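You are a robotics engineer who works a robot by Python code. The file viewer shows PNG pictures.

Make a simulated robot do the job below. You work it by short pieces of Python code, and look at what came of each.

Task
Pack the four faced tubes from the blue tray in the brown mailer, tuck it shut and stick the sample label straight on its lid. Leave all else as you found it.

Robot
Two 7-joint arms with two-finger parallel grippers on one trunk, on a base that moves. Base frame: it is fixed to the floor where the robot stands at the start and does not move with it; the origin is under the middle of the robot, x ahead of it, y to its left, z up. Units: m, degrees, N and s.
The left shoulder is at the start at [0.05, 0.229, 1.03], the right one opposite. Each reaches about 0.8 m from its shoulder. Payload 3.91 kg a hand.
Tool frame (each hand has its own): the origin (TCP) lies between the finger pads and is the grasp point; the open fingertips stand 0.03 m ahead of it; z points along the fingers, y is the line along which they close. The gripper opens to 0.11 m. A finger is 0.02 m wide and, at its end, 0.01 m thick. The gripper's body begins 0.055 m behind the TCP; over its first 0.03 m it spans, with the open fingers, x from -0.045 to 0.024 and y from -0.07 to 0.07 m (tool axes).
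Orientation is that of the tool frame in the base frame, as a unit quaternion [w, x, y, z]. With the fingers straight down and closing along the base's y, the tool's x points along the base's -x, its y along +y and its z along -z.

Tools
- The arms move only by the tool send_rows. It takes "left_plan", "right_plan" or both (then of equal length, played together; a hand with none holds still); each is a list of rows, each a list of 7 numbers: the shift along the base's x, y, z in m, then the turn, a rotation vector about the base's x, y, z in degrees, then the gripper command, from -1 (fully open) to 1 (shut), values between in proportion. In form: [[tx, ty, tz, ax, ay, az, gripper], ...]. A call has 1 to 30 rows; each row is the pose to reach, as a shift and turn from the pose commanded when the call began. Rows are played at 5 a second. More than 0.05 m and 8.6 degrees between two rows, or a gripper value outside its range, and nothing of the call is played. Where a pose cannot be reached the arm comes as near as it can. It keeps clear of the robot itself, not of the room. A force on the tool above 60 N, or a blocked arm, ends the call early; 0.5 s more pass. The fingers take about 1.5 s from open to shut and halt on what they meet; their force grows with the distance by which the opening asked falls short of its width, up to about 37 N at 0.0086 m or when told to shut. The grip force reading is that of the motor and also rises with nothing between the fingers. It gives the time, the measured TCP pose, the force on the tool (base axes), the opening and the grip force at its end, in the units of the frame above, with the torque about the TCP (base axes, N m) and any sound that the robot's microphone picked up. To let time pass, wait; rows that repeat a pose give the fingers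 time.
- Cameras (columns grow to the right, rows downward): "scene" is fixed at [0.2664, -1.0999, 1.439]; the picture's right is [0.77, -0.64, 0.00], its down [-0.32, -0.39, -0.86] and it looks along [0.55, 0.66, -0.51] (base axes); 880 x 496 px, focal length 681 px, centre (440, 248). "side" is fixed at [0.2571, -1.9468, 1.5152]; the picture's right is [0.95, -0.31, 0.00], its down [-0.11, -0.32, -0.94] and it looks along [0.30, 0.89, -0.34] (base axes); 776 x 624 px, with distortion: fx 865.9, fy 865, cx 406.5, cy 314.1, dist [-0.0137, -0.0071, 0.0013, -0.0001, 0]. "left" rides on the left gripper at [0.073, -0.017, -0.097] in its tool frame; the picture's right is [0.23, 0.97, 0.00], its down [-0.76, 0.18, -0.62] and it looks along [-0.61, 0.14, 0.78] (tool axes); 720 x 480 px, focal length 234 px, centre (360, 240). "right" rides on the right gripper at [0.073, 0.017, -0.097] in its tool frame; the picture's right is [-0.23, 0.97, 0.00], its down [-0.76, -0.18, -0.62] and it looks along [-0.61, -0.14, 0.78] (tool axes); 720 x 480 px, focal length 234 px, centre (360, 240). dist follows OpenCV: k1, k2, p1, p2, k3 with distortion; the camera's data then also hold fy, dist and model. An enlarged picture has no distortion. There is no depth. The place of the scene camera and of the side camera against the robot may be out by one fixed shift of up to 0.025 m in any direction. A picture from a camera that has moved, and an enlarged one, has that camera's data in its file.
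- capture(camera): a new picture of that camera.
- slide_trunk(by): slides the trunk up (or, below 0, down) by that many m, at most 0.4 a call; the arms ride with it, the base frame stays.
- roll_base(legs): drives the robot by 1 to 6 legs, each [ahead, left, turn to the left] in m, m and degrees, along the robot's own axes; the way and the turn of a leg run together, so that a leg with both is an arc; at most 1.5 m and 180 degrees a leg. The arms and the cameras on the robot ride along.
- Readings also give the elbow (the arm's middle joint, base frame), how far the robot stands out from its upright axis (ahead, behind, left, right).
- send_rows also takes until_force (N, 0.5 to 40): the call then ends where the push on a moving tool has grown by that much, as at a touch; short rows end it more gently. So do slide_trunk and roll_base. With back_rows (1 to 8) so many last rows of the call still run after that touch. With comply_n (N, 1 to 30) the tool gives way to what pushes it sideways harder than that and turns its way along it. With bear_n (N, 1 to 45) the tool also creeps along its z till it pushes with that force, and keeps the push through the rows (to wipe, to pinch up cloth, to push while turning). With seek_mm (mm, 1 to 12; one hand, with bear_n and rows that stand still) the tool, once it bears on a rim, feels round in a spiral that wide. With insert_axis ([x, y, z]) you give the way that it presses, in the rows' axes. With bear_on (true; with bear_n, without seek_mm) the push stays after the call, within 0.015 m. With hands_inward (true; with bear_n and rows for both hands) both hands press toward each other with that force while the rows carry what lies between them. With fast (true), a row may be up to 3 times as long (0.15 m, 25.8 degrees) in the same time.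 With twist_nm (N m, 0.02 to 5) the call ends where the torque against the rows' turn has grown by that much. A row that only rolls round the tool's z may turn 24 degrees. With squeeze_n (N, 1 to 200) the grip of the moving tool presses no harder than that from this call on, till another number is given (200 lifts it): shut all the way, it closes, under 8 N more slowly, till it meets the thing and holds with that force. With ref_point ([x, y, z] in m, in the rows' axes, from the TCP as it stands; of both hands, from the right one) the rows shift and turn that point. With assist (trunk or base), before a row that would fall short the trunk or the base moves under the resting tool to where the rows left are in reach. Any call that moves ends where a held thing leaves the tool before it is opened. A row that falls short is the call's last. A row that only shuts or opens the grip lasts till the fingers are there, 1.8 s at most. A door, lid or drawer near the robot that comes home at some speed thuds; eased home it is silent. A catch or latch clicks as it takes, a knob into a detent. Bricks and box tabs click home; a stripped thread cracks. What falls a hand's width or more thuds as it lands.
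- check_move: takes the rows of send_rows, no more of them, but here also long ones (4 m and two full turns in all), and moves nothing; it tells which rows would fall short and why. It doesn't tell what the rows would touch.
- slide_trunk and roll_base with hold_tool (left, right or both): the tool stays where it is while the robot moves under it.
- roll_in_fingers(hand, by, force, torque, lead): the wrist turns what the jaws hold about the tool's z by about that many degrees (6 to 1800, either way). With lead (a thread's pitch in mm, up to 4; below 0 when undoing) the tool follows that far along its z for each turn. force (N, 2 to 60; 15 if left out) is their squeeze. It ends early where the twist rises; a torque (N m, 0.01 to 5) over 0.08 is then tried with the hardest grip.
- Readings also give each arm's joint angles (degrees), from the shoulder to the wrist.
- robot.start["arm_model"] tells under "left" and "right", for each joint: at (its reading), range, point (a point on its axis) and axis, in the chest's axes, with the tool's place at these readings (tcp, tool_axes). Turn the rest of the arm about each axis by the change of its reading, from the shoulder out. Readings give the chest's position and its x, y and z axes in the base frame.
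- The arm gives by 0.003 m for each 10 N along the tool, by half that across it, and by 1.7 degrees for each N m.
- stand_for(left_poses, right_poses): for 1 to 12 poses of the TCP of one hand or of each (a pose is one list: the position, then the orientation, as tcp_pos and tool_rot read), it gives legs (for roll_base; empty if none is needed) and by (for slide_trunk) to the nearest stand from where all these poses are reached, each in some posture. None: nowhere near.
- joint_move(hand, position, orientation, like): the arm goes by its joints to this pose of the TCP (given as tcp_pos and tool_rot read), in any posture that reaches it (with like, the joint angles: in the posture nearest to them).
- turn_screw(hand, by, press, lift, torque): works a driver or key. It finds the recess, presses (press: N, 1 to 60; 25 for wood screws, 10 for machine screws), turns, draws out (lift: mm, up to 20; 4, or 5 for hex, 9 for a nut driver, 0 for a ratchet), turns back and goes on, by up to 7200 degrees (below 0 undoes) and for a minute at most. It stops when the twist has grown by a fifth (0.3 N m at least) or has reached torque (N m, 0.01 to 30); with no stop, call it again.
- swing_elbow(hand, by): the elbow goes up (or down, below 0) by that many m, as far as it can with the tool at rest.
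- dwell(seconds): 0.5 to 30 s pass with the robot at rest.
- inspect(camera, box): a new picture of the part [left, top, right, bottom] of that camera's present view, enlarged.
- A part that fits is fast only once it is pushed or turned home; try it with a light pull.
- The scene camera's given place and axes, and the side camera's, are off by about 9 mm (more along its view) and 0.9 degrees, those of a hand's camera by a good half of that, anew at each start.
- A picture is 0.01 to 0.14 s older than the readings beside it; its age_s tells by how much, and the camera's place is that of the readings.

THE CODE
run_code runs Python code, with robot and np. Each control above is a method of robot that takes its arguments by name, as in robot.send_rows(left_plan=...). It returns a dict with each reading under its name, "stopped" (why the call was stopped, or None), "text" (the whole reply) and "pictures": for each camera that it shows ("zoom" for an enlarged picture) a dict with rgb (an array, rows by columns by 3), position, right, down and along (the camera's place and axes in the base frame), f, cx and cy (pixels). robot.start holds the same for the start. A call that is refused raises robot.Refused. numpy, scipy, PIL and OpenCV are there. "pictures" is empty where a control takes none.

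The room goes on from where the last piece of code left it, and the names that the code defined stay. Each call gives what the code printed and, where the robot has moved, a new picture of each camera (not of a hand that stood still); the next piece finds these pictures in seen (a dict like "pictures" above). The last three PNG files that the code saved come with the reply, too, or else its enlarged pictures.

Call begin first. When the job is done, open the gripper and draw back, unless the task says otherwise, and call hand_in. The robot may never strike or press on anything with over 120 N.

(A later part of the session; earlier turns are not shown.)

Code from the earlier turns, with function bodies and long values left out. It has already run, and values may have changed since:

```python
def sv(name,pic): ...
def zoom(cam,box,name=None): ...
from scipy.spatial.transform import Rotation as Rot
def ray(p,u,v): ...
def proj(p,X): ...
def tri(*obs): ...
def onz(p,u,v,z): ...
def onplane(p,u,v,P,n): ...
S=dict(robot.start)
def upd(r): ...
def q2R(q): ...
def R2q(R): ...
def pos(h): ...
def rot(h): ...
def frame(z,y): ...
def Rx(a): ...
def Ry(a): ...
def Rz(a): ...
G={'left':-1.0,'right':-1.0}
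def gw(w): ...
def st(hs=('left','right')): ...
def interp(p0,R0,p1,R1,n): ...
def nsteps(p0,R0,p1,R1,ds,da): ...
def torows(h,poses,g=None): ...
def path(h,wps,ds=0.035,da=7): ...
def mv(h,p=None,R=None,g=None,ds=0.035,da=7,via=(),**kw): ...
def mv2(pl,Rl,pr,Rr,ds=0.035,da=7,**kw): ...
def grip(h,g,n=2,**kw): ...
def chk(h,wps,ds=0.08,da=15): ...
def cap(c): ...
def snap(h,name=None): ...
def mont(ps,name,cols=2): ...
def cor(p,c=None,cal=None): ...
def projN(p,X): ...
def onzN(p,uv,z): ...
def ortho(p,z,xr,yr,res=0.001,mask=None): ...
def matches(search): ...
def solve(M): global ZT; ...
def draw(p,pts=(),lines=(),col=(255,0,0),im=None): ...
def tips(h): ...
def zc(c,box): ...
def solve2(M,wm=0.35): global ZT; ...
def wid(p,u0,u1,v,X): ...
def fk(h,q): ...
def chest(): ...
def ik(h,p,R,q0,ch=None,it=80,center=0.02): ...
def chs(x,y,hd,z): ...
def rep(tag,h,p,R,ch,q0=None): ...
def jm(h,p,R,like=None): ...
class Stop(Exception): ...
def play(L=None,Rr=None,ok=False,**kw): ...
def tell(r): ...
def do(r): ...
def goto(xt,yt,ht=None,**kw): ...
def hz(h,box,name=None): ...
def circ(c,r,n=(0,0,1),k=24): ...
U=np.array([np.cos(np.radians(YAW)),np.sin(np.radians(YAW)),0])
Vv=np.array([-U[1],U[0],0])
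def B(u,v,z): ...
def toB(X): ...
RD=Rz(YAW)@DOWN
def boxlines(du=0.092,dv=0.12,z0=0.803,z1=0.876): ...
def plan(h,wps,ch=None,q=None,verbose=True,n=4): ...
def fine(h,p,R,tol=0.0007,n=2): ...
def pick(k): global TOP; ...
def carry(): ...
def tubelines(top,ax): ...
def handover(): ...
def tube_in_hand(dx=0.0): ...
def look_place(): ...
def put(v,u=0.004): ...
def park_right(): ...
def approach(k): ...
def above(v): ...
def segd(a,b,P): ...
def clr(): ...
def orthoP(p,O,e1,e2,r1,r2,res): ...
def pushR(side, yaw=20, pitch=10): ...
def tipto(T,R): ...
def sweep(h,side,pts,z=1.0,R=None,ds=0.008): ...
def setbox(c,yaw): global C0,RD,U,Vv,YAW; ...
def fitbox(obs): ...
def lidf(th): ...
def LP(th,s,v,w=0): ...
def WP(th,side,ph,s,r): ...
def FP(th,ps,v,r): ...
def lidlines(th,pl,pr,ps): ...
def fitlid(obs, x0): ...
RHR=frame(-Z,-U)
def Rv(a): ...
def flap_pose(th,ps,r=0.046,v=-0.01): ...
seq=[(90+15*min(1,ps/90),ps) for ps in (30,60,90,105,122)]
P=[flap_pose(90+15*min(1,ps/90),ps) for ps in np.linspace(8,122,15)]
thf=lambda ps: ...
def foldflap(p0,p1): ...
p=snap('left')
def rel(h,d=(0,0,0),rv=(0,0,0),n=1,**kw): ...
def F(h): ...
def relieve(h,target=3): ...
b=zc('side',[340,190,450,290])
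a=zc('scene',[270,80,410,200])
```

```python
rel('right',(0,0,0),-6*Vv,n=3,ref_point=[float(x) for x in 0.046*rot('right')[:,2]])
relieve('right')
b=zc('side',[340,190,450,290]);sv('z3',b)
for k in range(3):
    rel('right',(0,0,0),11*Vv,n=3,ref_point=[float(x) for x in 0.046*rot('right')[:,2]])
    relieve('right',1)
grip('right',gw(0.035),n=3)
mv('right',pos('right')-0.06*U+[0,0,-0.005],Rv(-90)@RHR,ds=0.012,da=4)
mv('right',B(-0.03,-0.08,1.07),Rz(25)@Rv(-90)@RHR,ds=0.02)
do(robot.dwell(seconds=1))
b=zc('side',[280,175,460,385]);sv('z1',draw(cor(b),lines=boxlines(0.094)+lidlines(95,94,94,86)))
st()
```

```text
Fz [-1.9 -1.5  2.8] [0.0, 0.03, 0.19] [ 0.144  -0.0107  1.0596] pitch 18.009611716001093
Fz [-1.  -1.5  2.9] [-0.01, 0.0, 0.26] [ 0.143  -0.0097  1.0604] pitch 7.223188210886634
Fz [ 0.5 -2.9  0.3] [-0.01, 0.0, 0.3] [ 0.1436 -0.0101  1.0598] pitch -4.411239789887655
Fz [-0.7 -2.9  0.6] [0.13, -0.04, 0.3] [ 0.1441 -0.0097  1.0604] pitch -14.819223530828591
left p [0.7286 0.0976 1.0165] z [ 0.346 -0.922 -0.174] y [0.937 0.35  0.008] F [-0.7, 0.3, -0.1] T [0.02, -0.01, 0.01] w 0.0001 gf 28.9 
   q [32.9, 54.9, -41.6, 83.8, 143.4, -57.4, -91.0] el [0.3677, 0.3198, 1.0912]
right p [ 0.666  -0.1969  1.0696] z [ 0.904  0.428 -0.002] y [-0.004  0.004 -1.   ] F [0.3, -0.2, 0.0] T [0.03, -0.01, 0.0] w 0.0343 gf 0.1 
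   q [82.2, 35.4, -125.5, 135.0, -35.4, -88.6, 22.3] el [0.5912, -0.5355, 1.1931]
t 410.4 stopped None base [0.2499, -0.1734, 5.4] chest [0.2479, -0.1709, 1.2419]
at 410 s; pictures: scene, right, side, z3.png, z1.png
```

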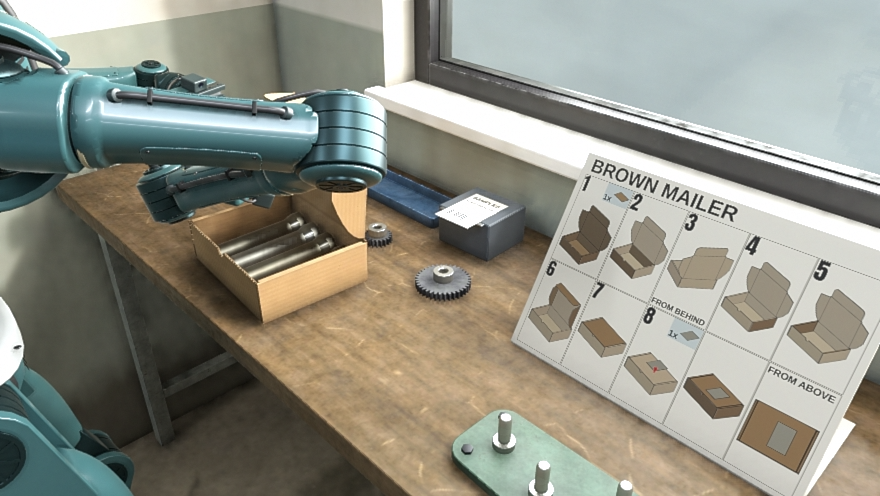

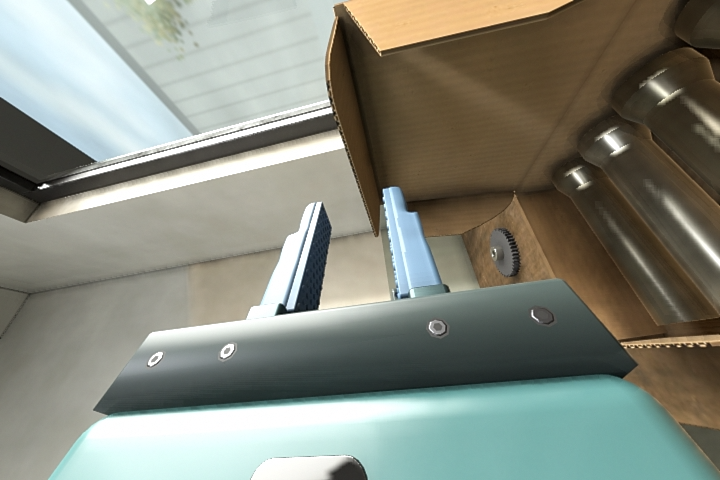

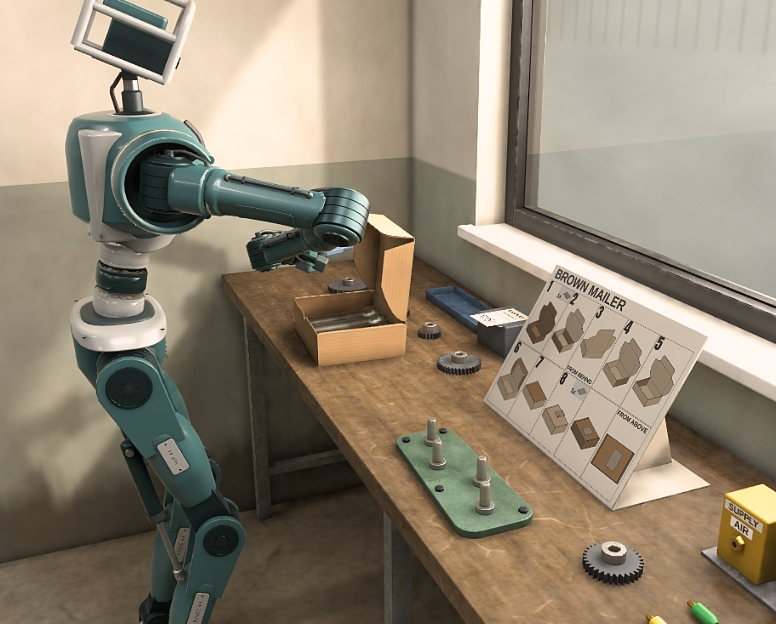

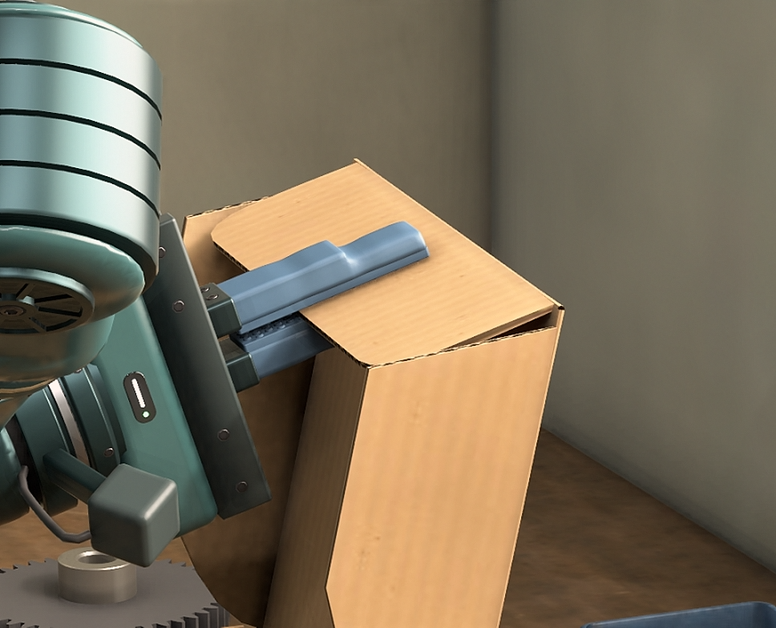

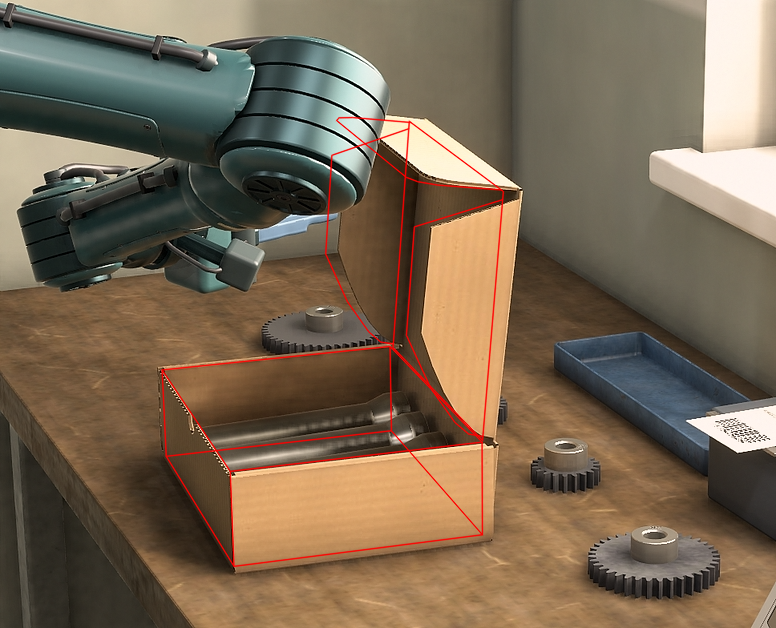

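```python
def Ru(a): return Rot.from_rotvec(U*np.radians(a)).as_matrix()
RLL=Ru(-25)@RD;RRS=Ru(25)@Rv(-15)@RD
print(RLL[:,2],RRS[:,2])
def lidpush(th,s=0.15,v=0.06,R=None):
    R=RLL if R is None else R
    O,es,en=lidf(th);Pc=LP(th,s,v,-0.0015)
    cs=[R@np.array([x,y,0.03]) for x in(-0.009,0.009) for y in(-0.009,0.009)]
    k=max(c@en for c in cs);c0=R@np.array([0.009,0,0.03])
    return Pc-c0-en*(k-c0@en),R
wr=[(B(-0.06,-0.13,1.04),Rz(35)@Ru(10)@Rv(-45)@RD),(B(-0.10,-0.13,1.0),Ru(15)@Rv(-10)@RD),(tipto(B(-0.135,-0.08,0.91),RRS),RRS)]
wl=[(B(0.06,0.22,1.10),Rz(-40)@Ru(-20)@Rv(-35)@RD),(B(0.13,0.17,1.12),RLL),(B(0.155,0.08,1.11),RLL),(lidpush(106)[0],RLL)]
plan('right',wr);plan('left',wl+[lidpush(t) for t in (90,60,30,0)])
```

```text
[ 0.0049 -0.4226 -0.9063] [ 0.2541  0.4112 -0.8754]
right [ 0.638 -0.248  1.04 ] err 0.0000 m 3 [ 68.  62. -84. 141.  39. -56.  64.] el [ 0.496 -0.643  1.182] wr [ 0.543 -0.346  1.172]
right [ 0.598 -0.249  1.   ] err 0.0000 m 9 [ 69.  49. -82. 135.  65. -79.  90.] el [ 0.542 -0.597  1.167] wr [ 0.566 -0.298  1.181]
right [ 0.555 -0.212  0.936] err 0.0000 m 6 [ 53.  47. -89. 138.  36. -69. 101.] el [ 0.519 -0.59   1.108] wr [ 0.507 -0.29   1.103]
left [0.754 0.103 1.1  ] err 0.0000 m 45 [ 72.  57. -65.  92. 106. -70.  -9.] el [0.43  0.327 1.194] wr [0.703 0.213 1.246]
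left [0.825 0.054 1.12 ] err 0.0000 m 24 [ 88.  30. -75.  57. 104. -91.  24.] el [0.542 0.223 1.239] wr [0.824 0.134 1.292]
left [ 0.851 -0.036  1.11 ] err 0.0000 m 28 [ 89.  16. -78.  47. 104. -87.  27.] el [0.573 0.154 1.243] wr [0.85  0.044 1.282]
left [ 0.844 -0.043  1.047] err 0.0000 m 34 [ 83.  17. -80.  51. 102. -81.  27.] el [0.569 0.16  1.21 ] wr [0.843 0.037 1.219]
left [ 0.802 -0.044  1.053] err 0.0000 m 36 [ 82.  25. -79.  69. 101. -79.  37.] el [0.551 0.203 1.207] wr [0.801 0.036 1.225]
left [ 0.728 -0.045  1.035] err 0.0000 m 41 [ 79.  36. -81.  92.  97. -74.  48.] el [0.518 0.251 1.194] wr [0.727 0.036 1.207]
left [ 0.673 -0.045  0.982] err 0.0000 m 40 [ 72.  42. -84. 104.  90. -67.  54.] el [0.491 0.275 1.17 ] wr [0.672 0.035 1.155]
left [ 0.65  -0.046  0.908] err 0.0000 m 40 [ 64.  42. -87. 104.  82. -60.  53.] el [0.476 0.274 1.135] wr [0.649 0.035 1.081]
at 410 s; pictures: none, as the robot has not moved
```

```python
mv('right',B(-0.02,-0.23,1.0),Rz(25)@RRS,via=[(B(-0.02,-0.17,1.05),Rz(35)@Ru(10)@Rv(-50)@RD)],g=1.0,ds=0.025)
mv('left',*wl[-1],via=wl[:-1],ds=0.025)
fine('left',*wl[-1])
def lower(t0,t1,uf=6,**kw):
    P=[lidpush(t,**kw) for t in np.linspace(t0,t1,int(abs(t1-t0)/2.5)+2)[1:]]
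    r=play(P,None,until_force=uf)
    print(t1,(pos('left')-P[-1][0]).round(4),S['left_force'],r['stopped'])
    if r['stopped']: raise Stop('force')
lower(106,85);lower(85,72);lower(72,60)
a=zc('scene',[170,70,420,340]);sv('z1',draw(cor(a),lines=boxlines(0.094)+lidlines(60,94,94,88)))
b=zc('side',[280,205,440,385]);sv('z2',draw(cor(b),lines=boxlines(0.094)+lidlines(60,94,94,88)))
```

```text
85 [ 0.0005 -0.0005 -0.0006] [1.8, 0.1, 0.2] None
72 [ 0.0007 -0.0003  0.0013] [1.9, -0.4, 0.0] None
60 [-0.0019  0.0012  0.0002] [1.1, -1.0, 1.4] None
at 427 s; pictures: scene, right, left, side, z1.png, z2.png
```

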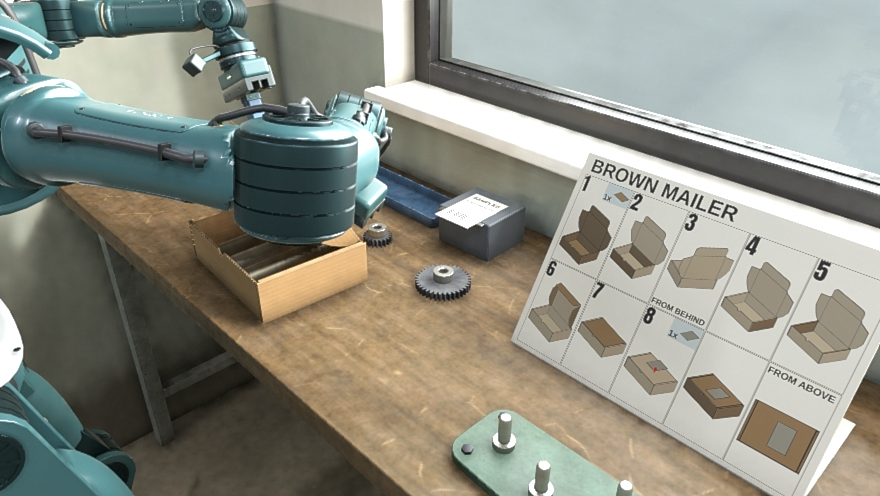

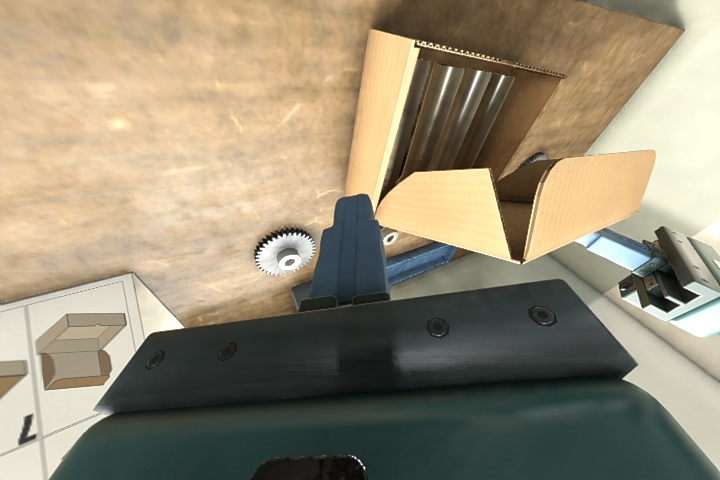

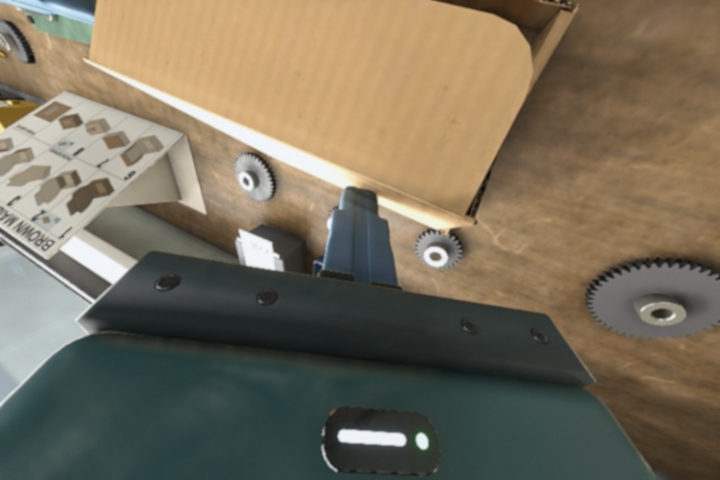

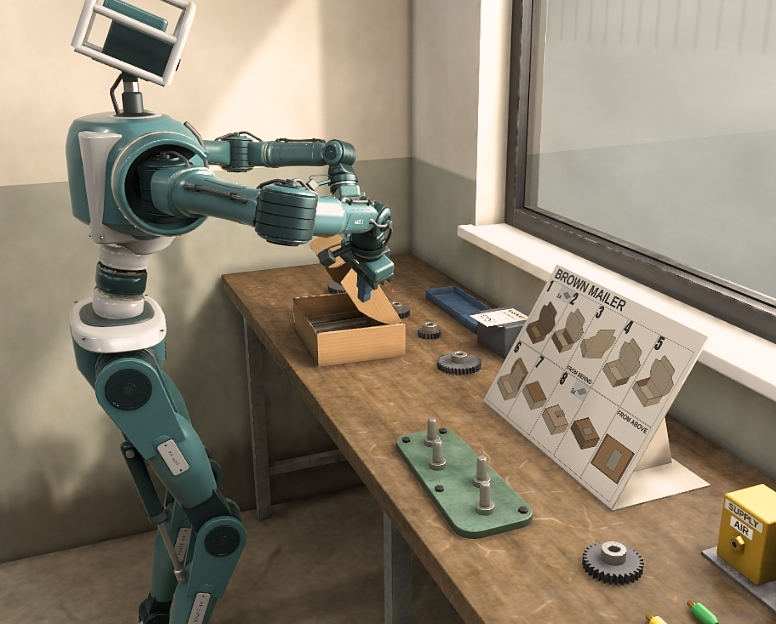

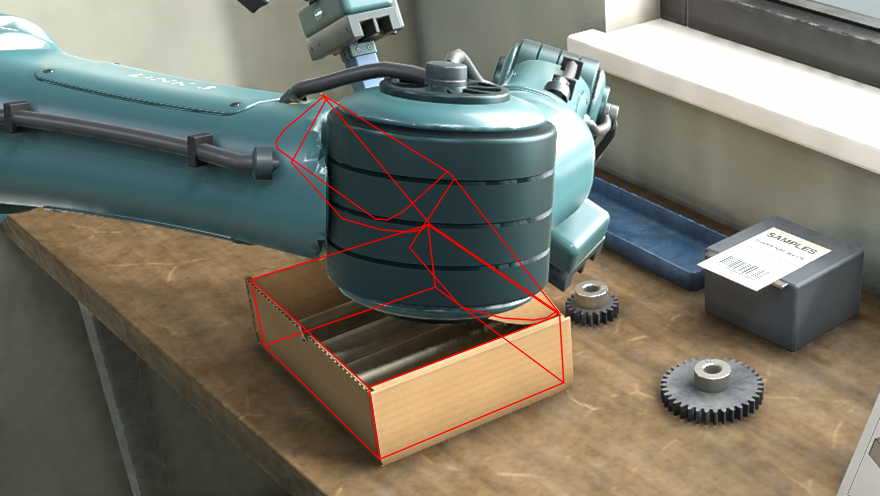

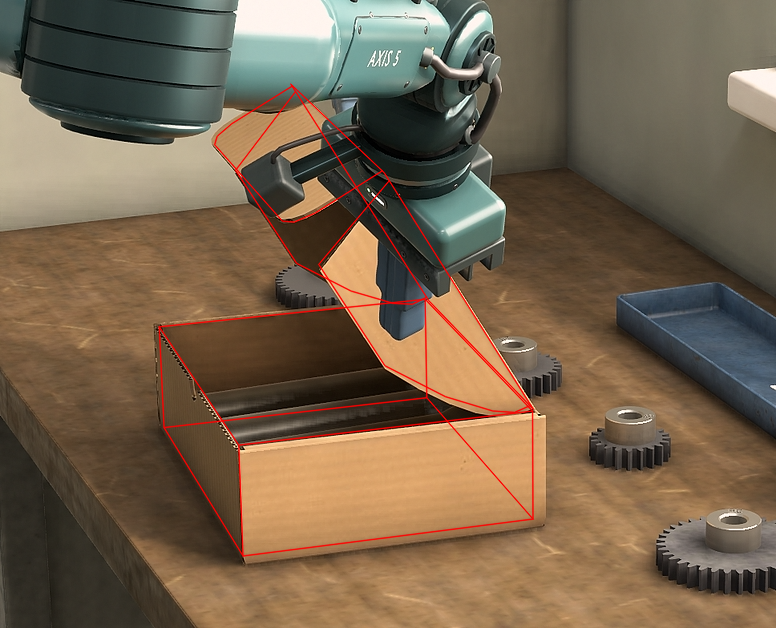

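```python
lower(60,48);lower(48,38);lower(38,28)
p=hz('right',[330,0,630,260]);sv('z1',draw(cor(p),lines=boxlines(0.094)+lidlines(28,94,94,88)))
b=zc('side',[280,255,420,375]);sv('z2',draw(cor(b),lines=boxlines(0.094)+lidlines(28,94,94,88)))
```

```text
48 [ 0.0013 -0.0009 -0.001 ] [0.5, 0.5, 2.2] None
38 [0.0005 0.0005 0.001 ] [0.8, -1.1, 1.9] None
28 [-0.0019 -0.0009  0.0011] [1.4, 0.6, 1.5] None
at 431 s; pictures: scene, left, side, z1.png, z2.png
```

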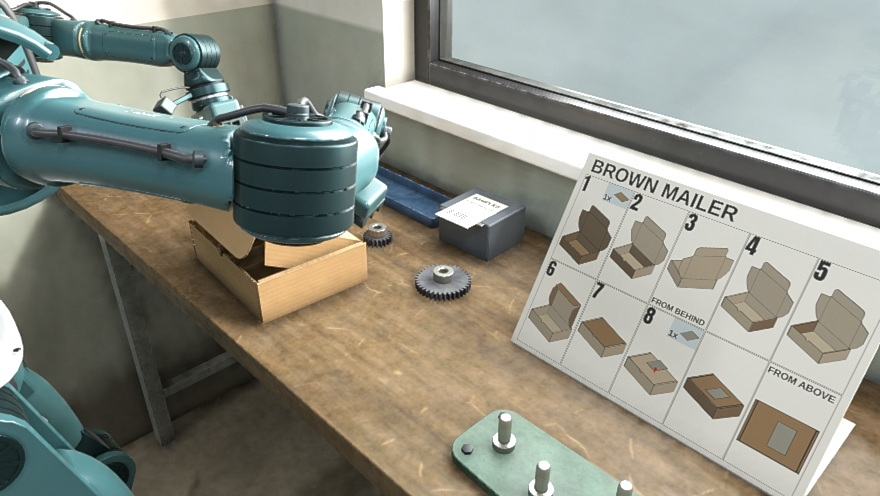

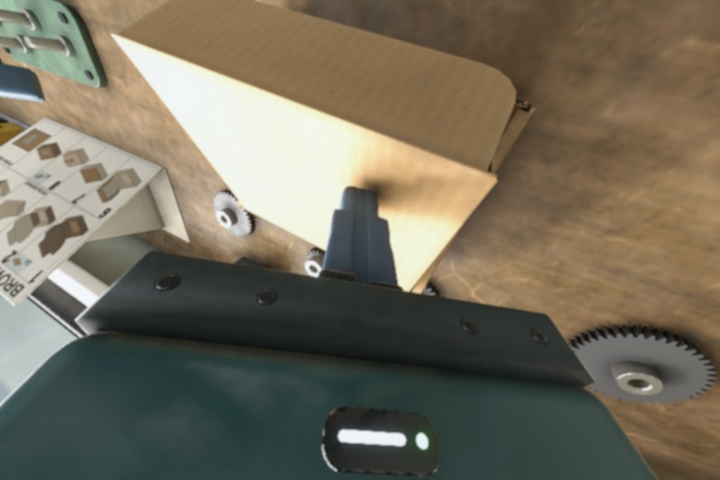

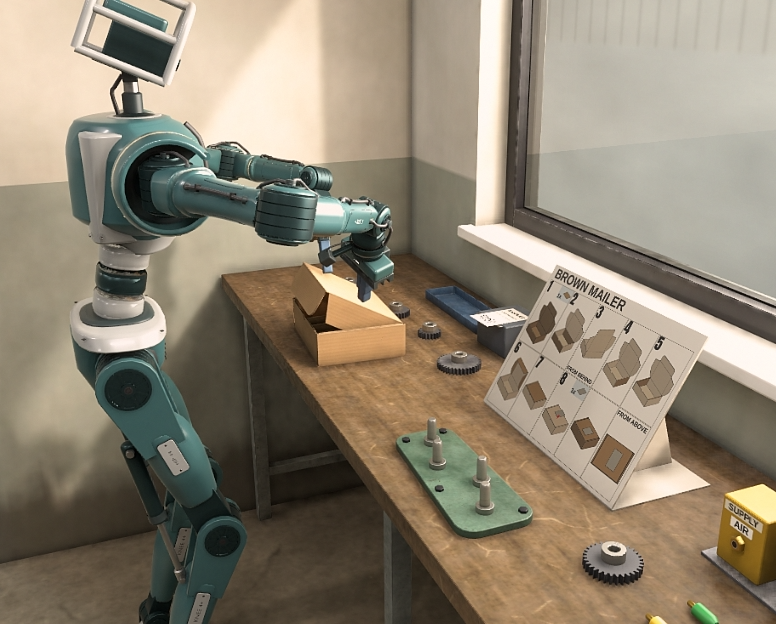

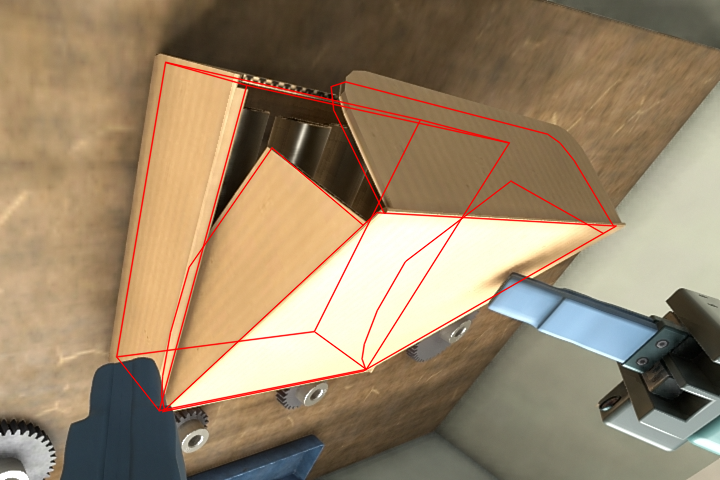

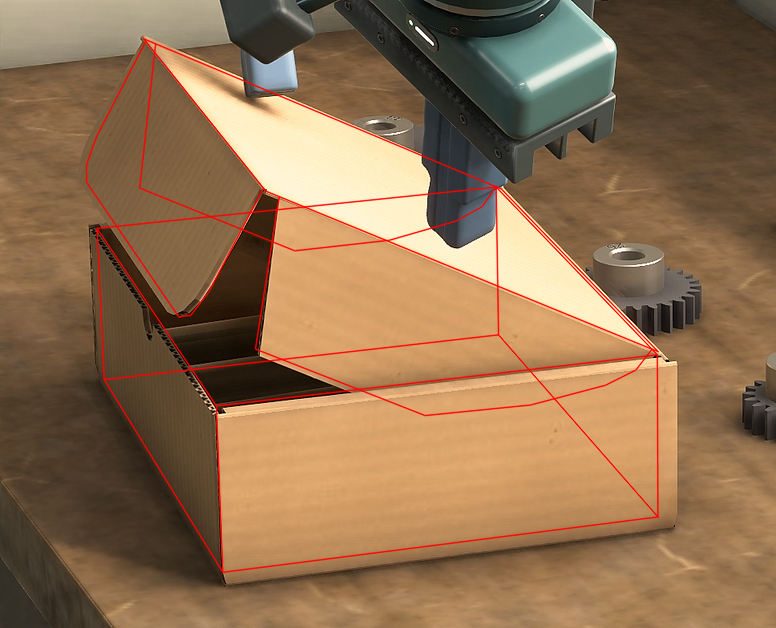

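```python
do(robot.roll_base(legs=[[-0.07,0,0]],hold_tool='both'))
st()
wr=[(B(-0.11,-0.19,0.96),Rz(10)@RRS),(tipto(B(-0.135,-0.065,0.893),RRS),RRS)]
plan('right',wr)
mv('right',*wr[-1],via=wr[:-1],ds=0.02);fine('right',*wr[-1])
lower(28,22.5)
b=zc('side',[280,265,380,355]);sv('z2',draw(cor(b),lines=boxlines(0.094)+lidlines(22.5,94,94,86)))
st()
```

```text
left p [ 0.6693 -0.0479  0.9782] z [ 0.    -0.424 -0.906] y [-0.01   0.906 -0.424] F [-0.6, 0.0, 1.3] T [-0.01, 0.01, 0.01] w 0.0001 gf 29.3 
   q [72.0, 34.2, -80.4, 86.5, 93.4, -70.6, 43.1] el [0.4468, 0.2381, 1.1628]
right p [ 0.6805 -0.3483  1.0016] z [ 0.063  0.479 -0.876] y [-0.395  0.818  0.418] F [-0.5, 0.4, -0.4] T [-0.01, -0.02, 0.0] w 0.0 gf 29.2 
   q [87.8, 58.6, -100.7, 99.1, 107.1, -55.5, 15.7] el [0.451, -0.6365, 1.2321]
t 433.3 stopped None base [0.1811, -0.1748, 5.4] chest [0.1789, -0.1775, 1.243]
right [ 0.589 -0.309  0.96 ] err 0.0000 m 21 [  79.   63. -102.  123.   74.  -46.   60.] el [ 0.427 -0.654  1.209] wr [ 0.555 -0.394  1.126]
right [ 0.555 -0.197  0.919] err 0.0000 m 21 [ 65.  42. -96. 123.  44. -58.  99.] el [ 0.488 -0.57   1.138] wr [ 0.506 -0.275  1.086]
22.5 [ 0.0019  0.0007 -0.0006] [0.7, -0.6, 1.2] None
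left p [ 0.6655 -0.0447  0.9646] z [ 0.003 -0.424 -0.906] y [-0.012  0.906 -0.424] F [0.7, -0.6, 1.2] T [-0.01, 0.01, 0.01] w 0.0001 gf 29.1 
   q [70.5, 35.0, -80.8, 87.5, 92.4, -69.3, 43.0] el [0.4429, 0.24, 1.1556]
right p [ 0.5536 -0.1955  0.9192] z [ 0.257  0.412 -0.874] y [-0.013  0.906  0.424] F [-0.1, 0.2, 0.0] T [0.02, 0.01, 0.01] w 0.0 gf 28.6 
   q [72.5, 40.3, -104.4, 123.0, 44.0, -53.8, 104.1] el [0.5016, -0.5629, 1.1644]
t 438.5 stopped None base [0.181, -0.1748, 5.4] chest [0.1787, -0.1777, 1.2427]
at 438 s; pictures: scene, right, left, side, z2.png
```

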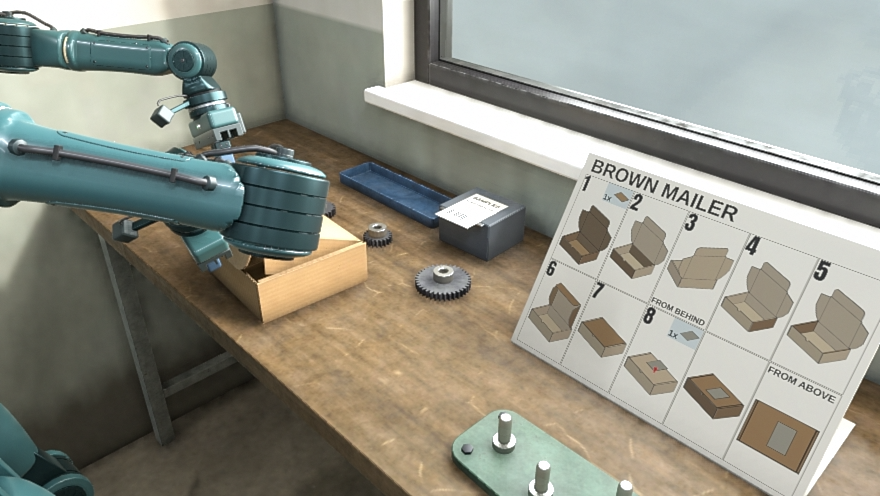

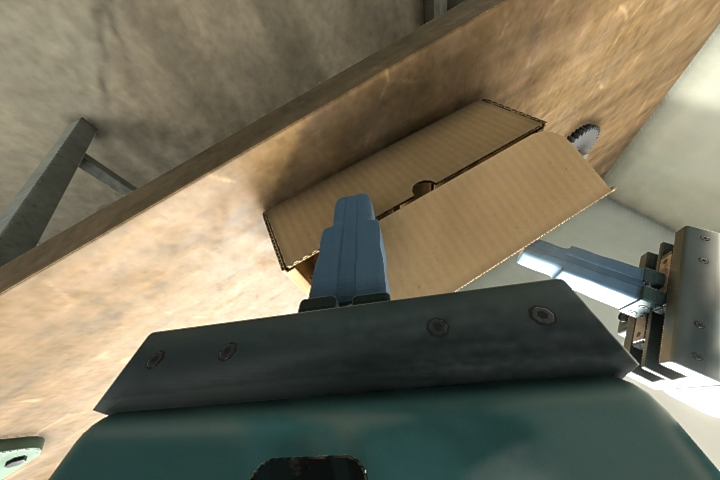

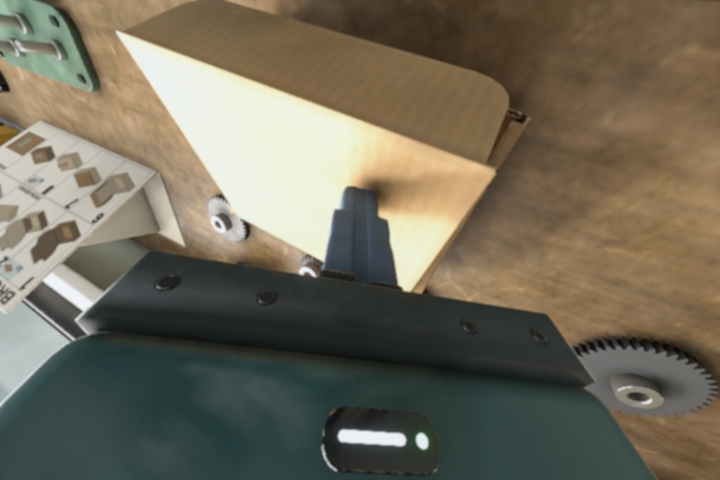

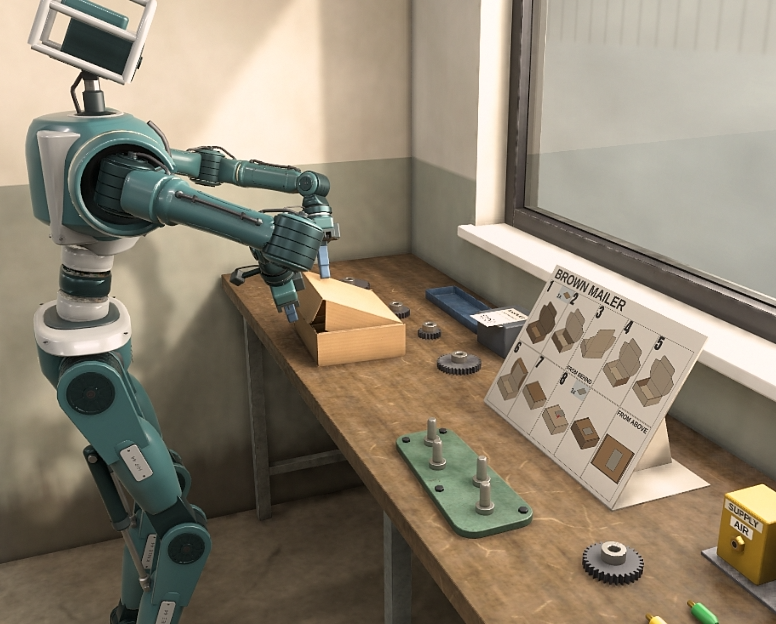

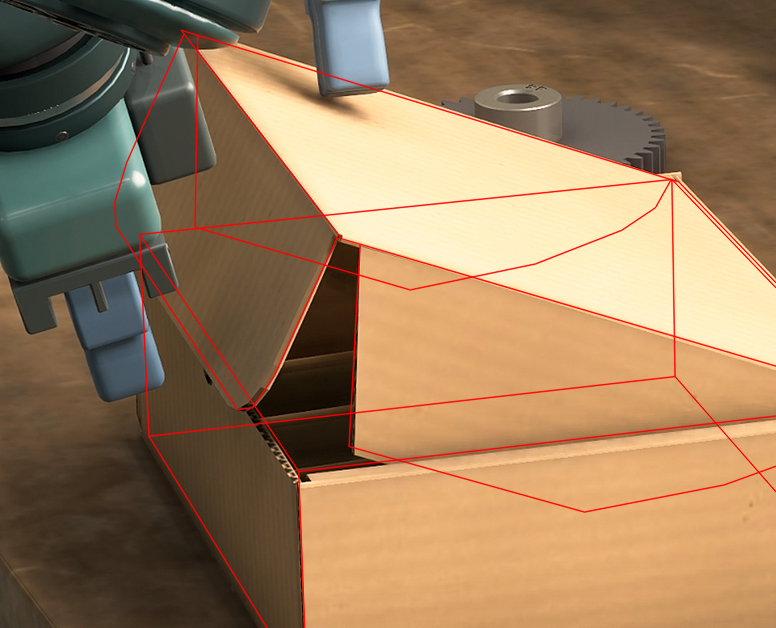

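```python
fine('right',tipto(B(-0.128,-0.065,0.896),RRS),RRS)
r=mv('right',tipto(B(-0.0985,-0.065,0.895),RRS),RRS,ds=0.004,until_force=7)
print(toB(pos('right')+0.03*rot('right')[:,2]),S['right_force'],S['left_force'])
b=zc('side',[280,265,380,355]);sv('z2',draw(cor(b),lines=boxlines(0.094)+lidlines(22.5,94,94,103)));sv('z1',b)
p=hz('right',[240,60,600,300]);sv('z3',draw(cor(p),lines=boxlines(0.094)+lidlines(22.5,94,94,103)))
```

```text
[-0.0978 -0.0648  0.8954] [-1.7, -0.9, 0.8] [-0.1, -1.4, 0.7]
at 442 s; pictures: scene, right, side, z2.png, z1.png, z3.png
```

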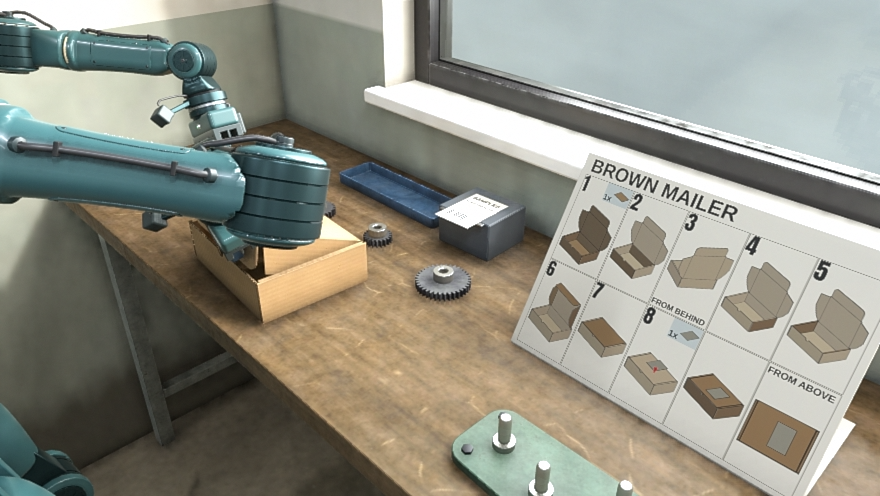

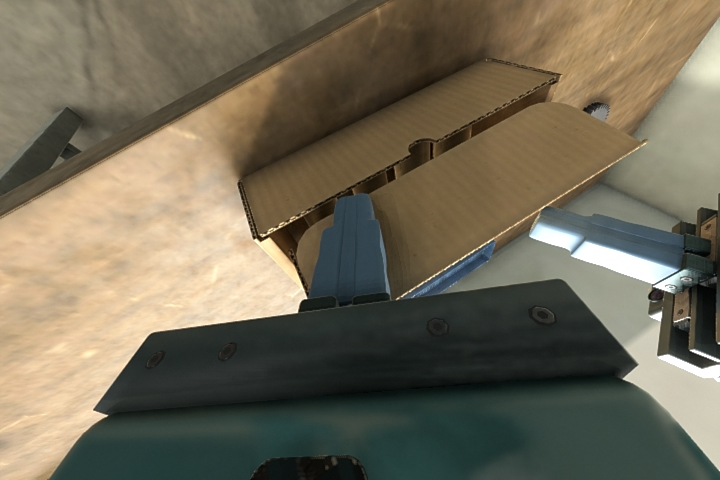

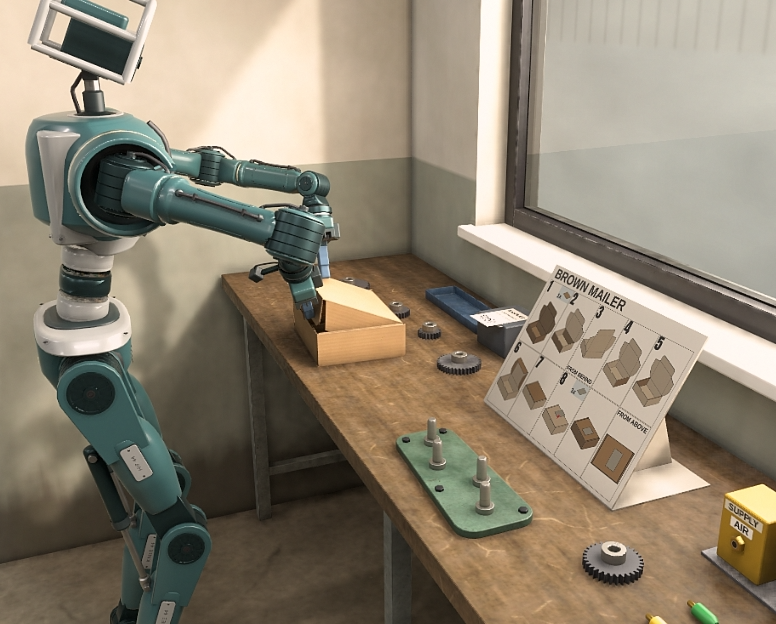

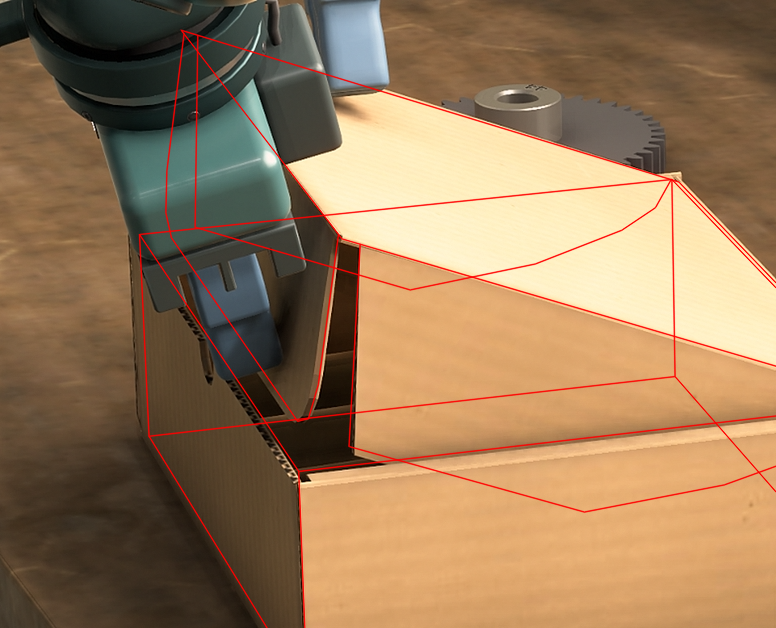

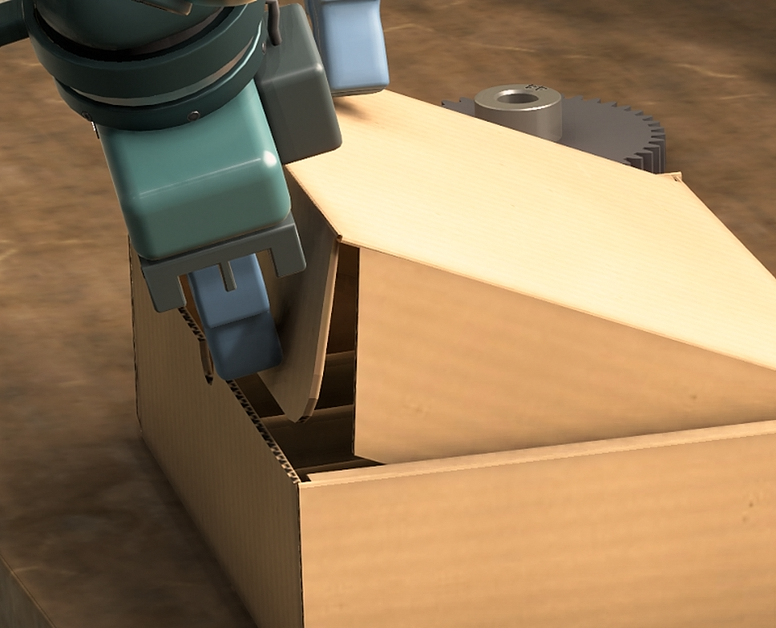

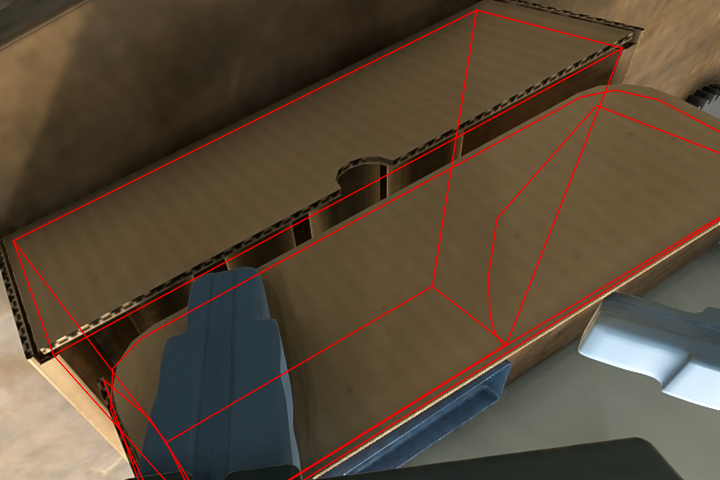

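```python
lower(22.5,19.5);lower(19.5,16.5)
print(S['right_force'])
b=zc('side',[280,265,380,355]);sv('z1',b)
mv('right',tipto(B(-0.14,-0.075,0.905),RRS),RRS,ds=0.01)
b=zc('side',[280,265,380,355]);sv('z2',b)
p=hz('right',[240,60,600,300],'z3')
```

```text
19.5 [-0.0014  0.0015  0.0009] [1.2, 0.6, 0.1] None
16.5 [-0.0002 -0.0015  0.0008] [-0.1, -0.3, 1.9] None
[-2.6, -0.2, 0.4]
at 445 s; pictures: scene, right, left, side, z1.png, z2.png, z3.png
```

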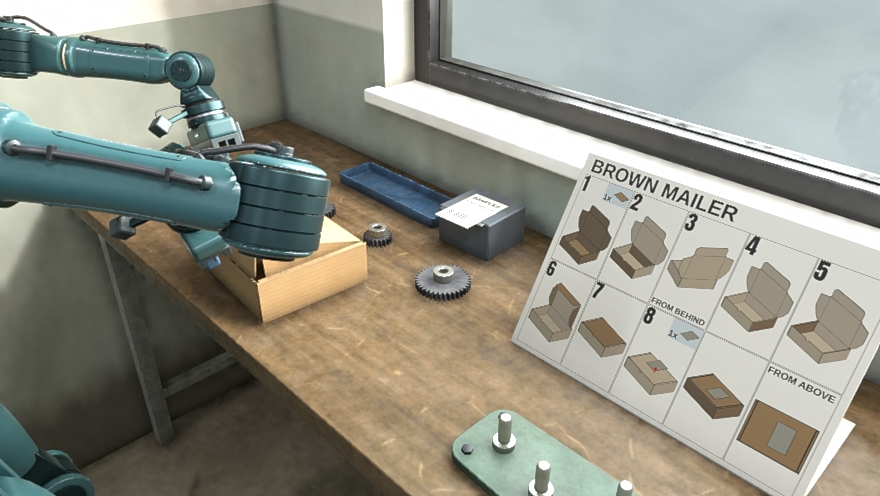

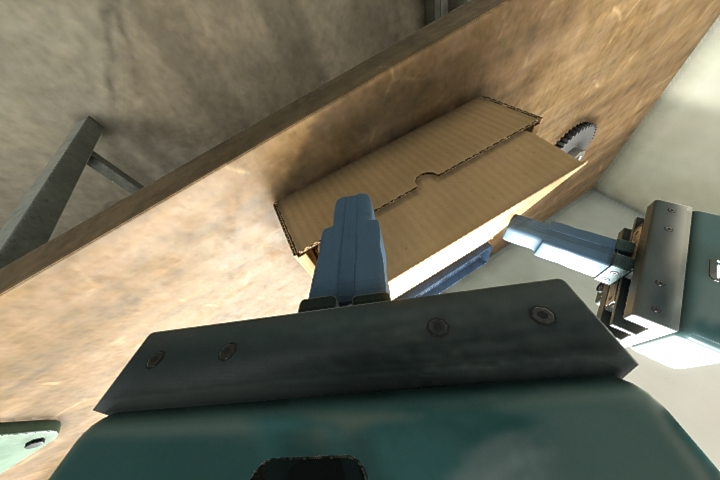

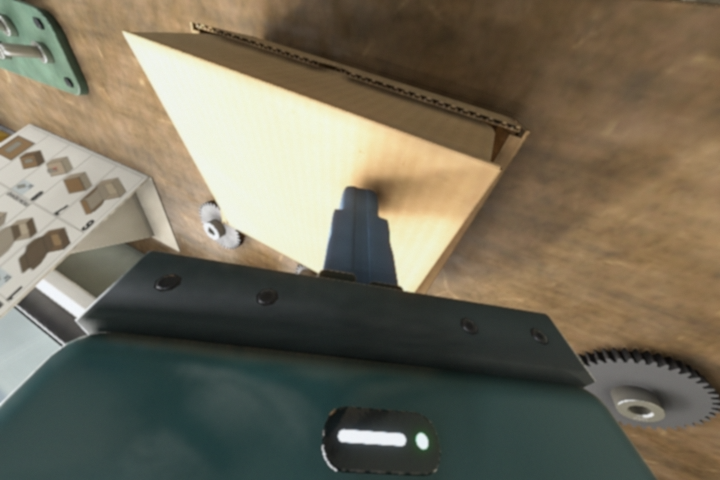

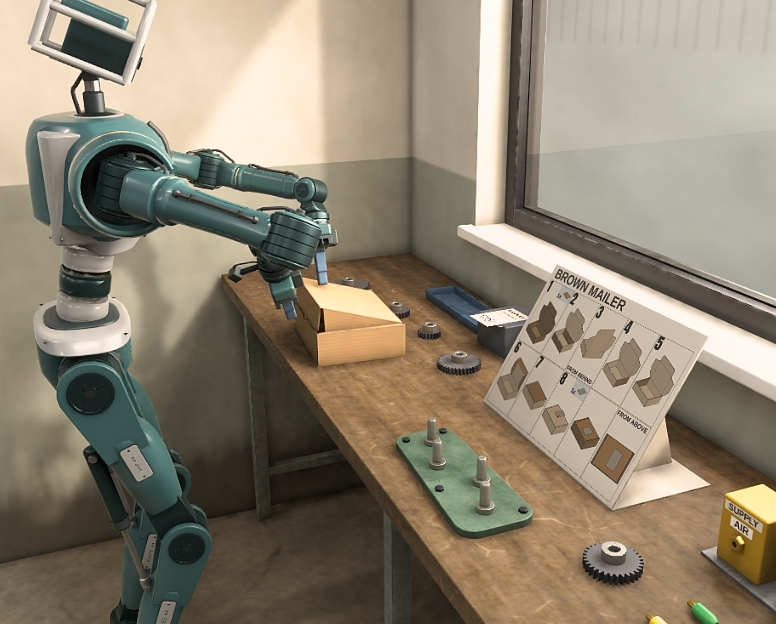

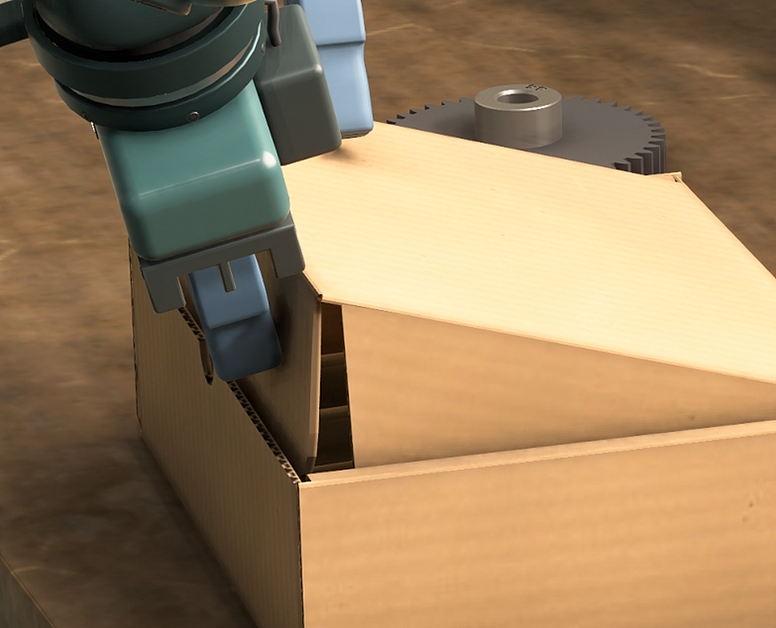

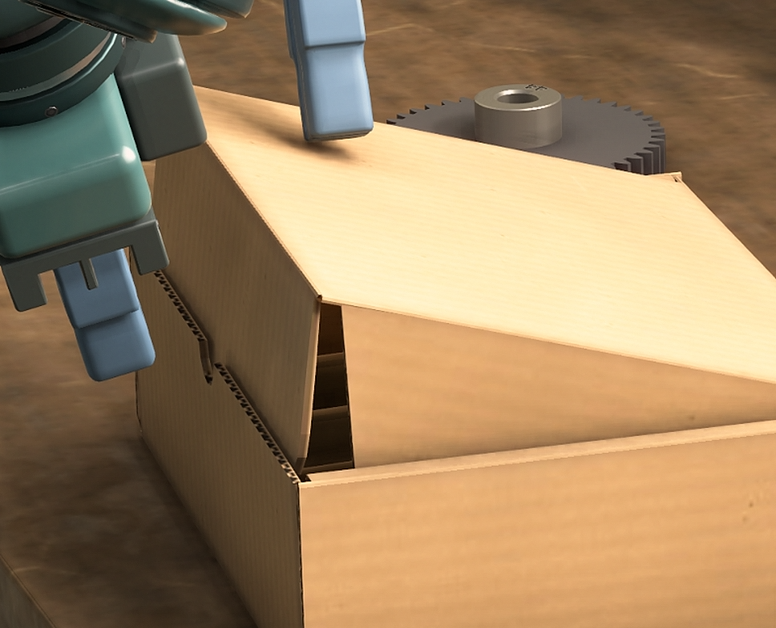

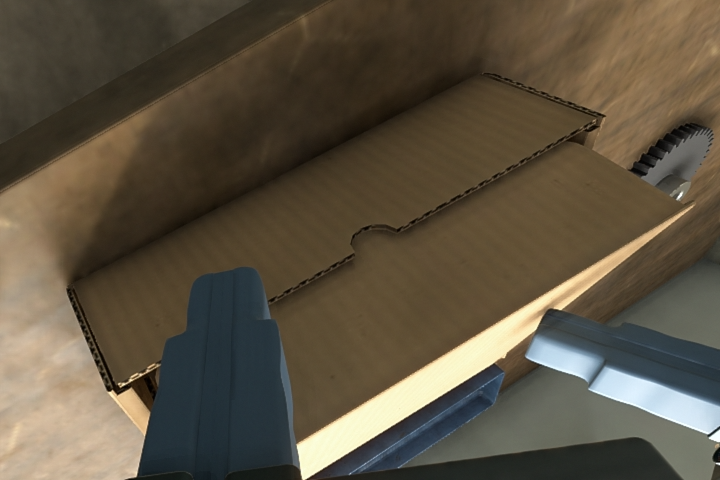

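```python
lower(16.5,11,uf=8);lower(11,7,uf=8);lower(7,4,uf=8);lower(4,2,uf=8)
b=zc('side',[280,275,420,375]);sv('z1',draw(cor(b),lines=boxlines(0.094)[1::3]));
p=hz('right',[240,60,600,300],'z3')
print(toB(pos('left')+0.03*rot('left')[:,2]))
```

```text
11 [ 0.001   0.0009 -0.001 ] [1.5, 0.6, 1.5] None
7 [-0.0016 -0.0007  0.0006] [0.4, 1.5, 1.2] None
4 [ 0.0008 -0.0003 -0.0018] [0.1, -0.9, 1.3] None
2 [-0.0009  0.0013  0.0006] [0.9, -0.9, 0.9] None
[-0.0459  0.0614  0.8871]
at 448 s; pictures: scene, left, side, z1.png, z3.png
```

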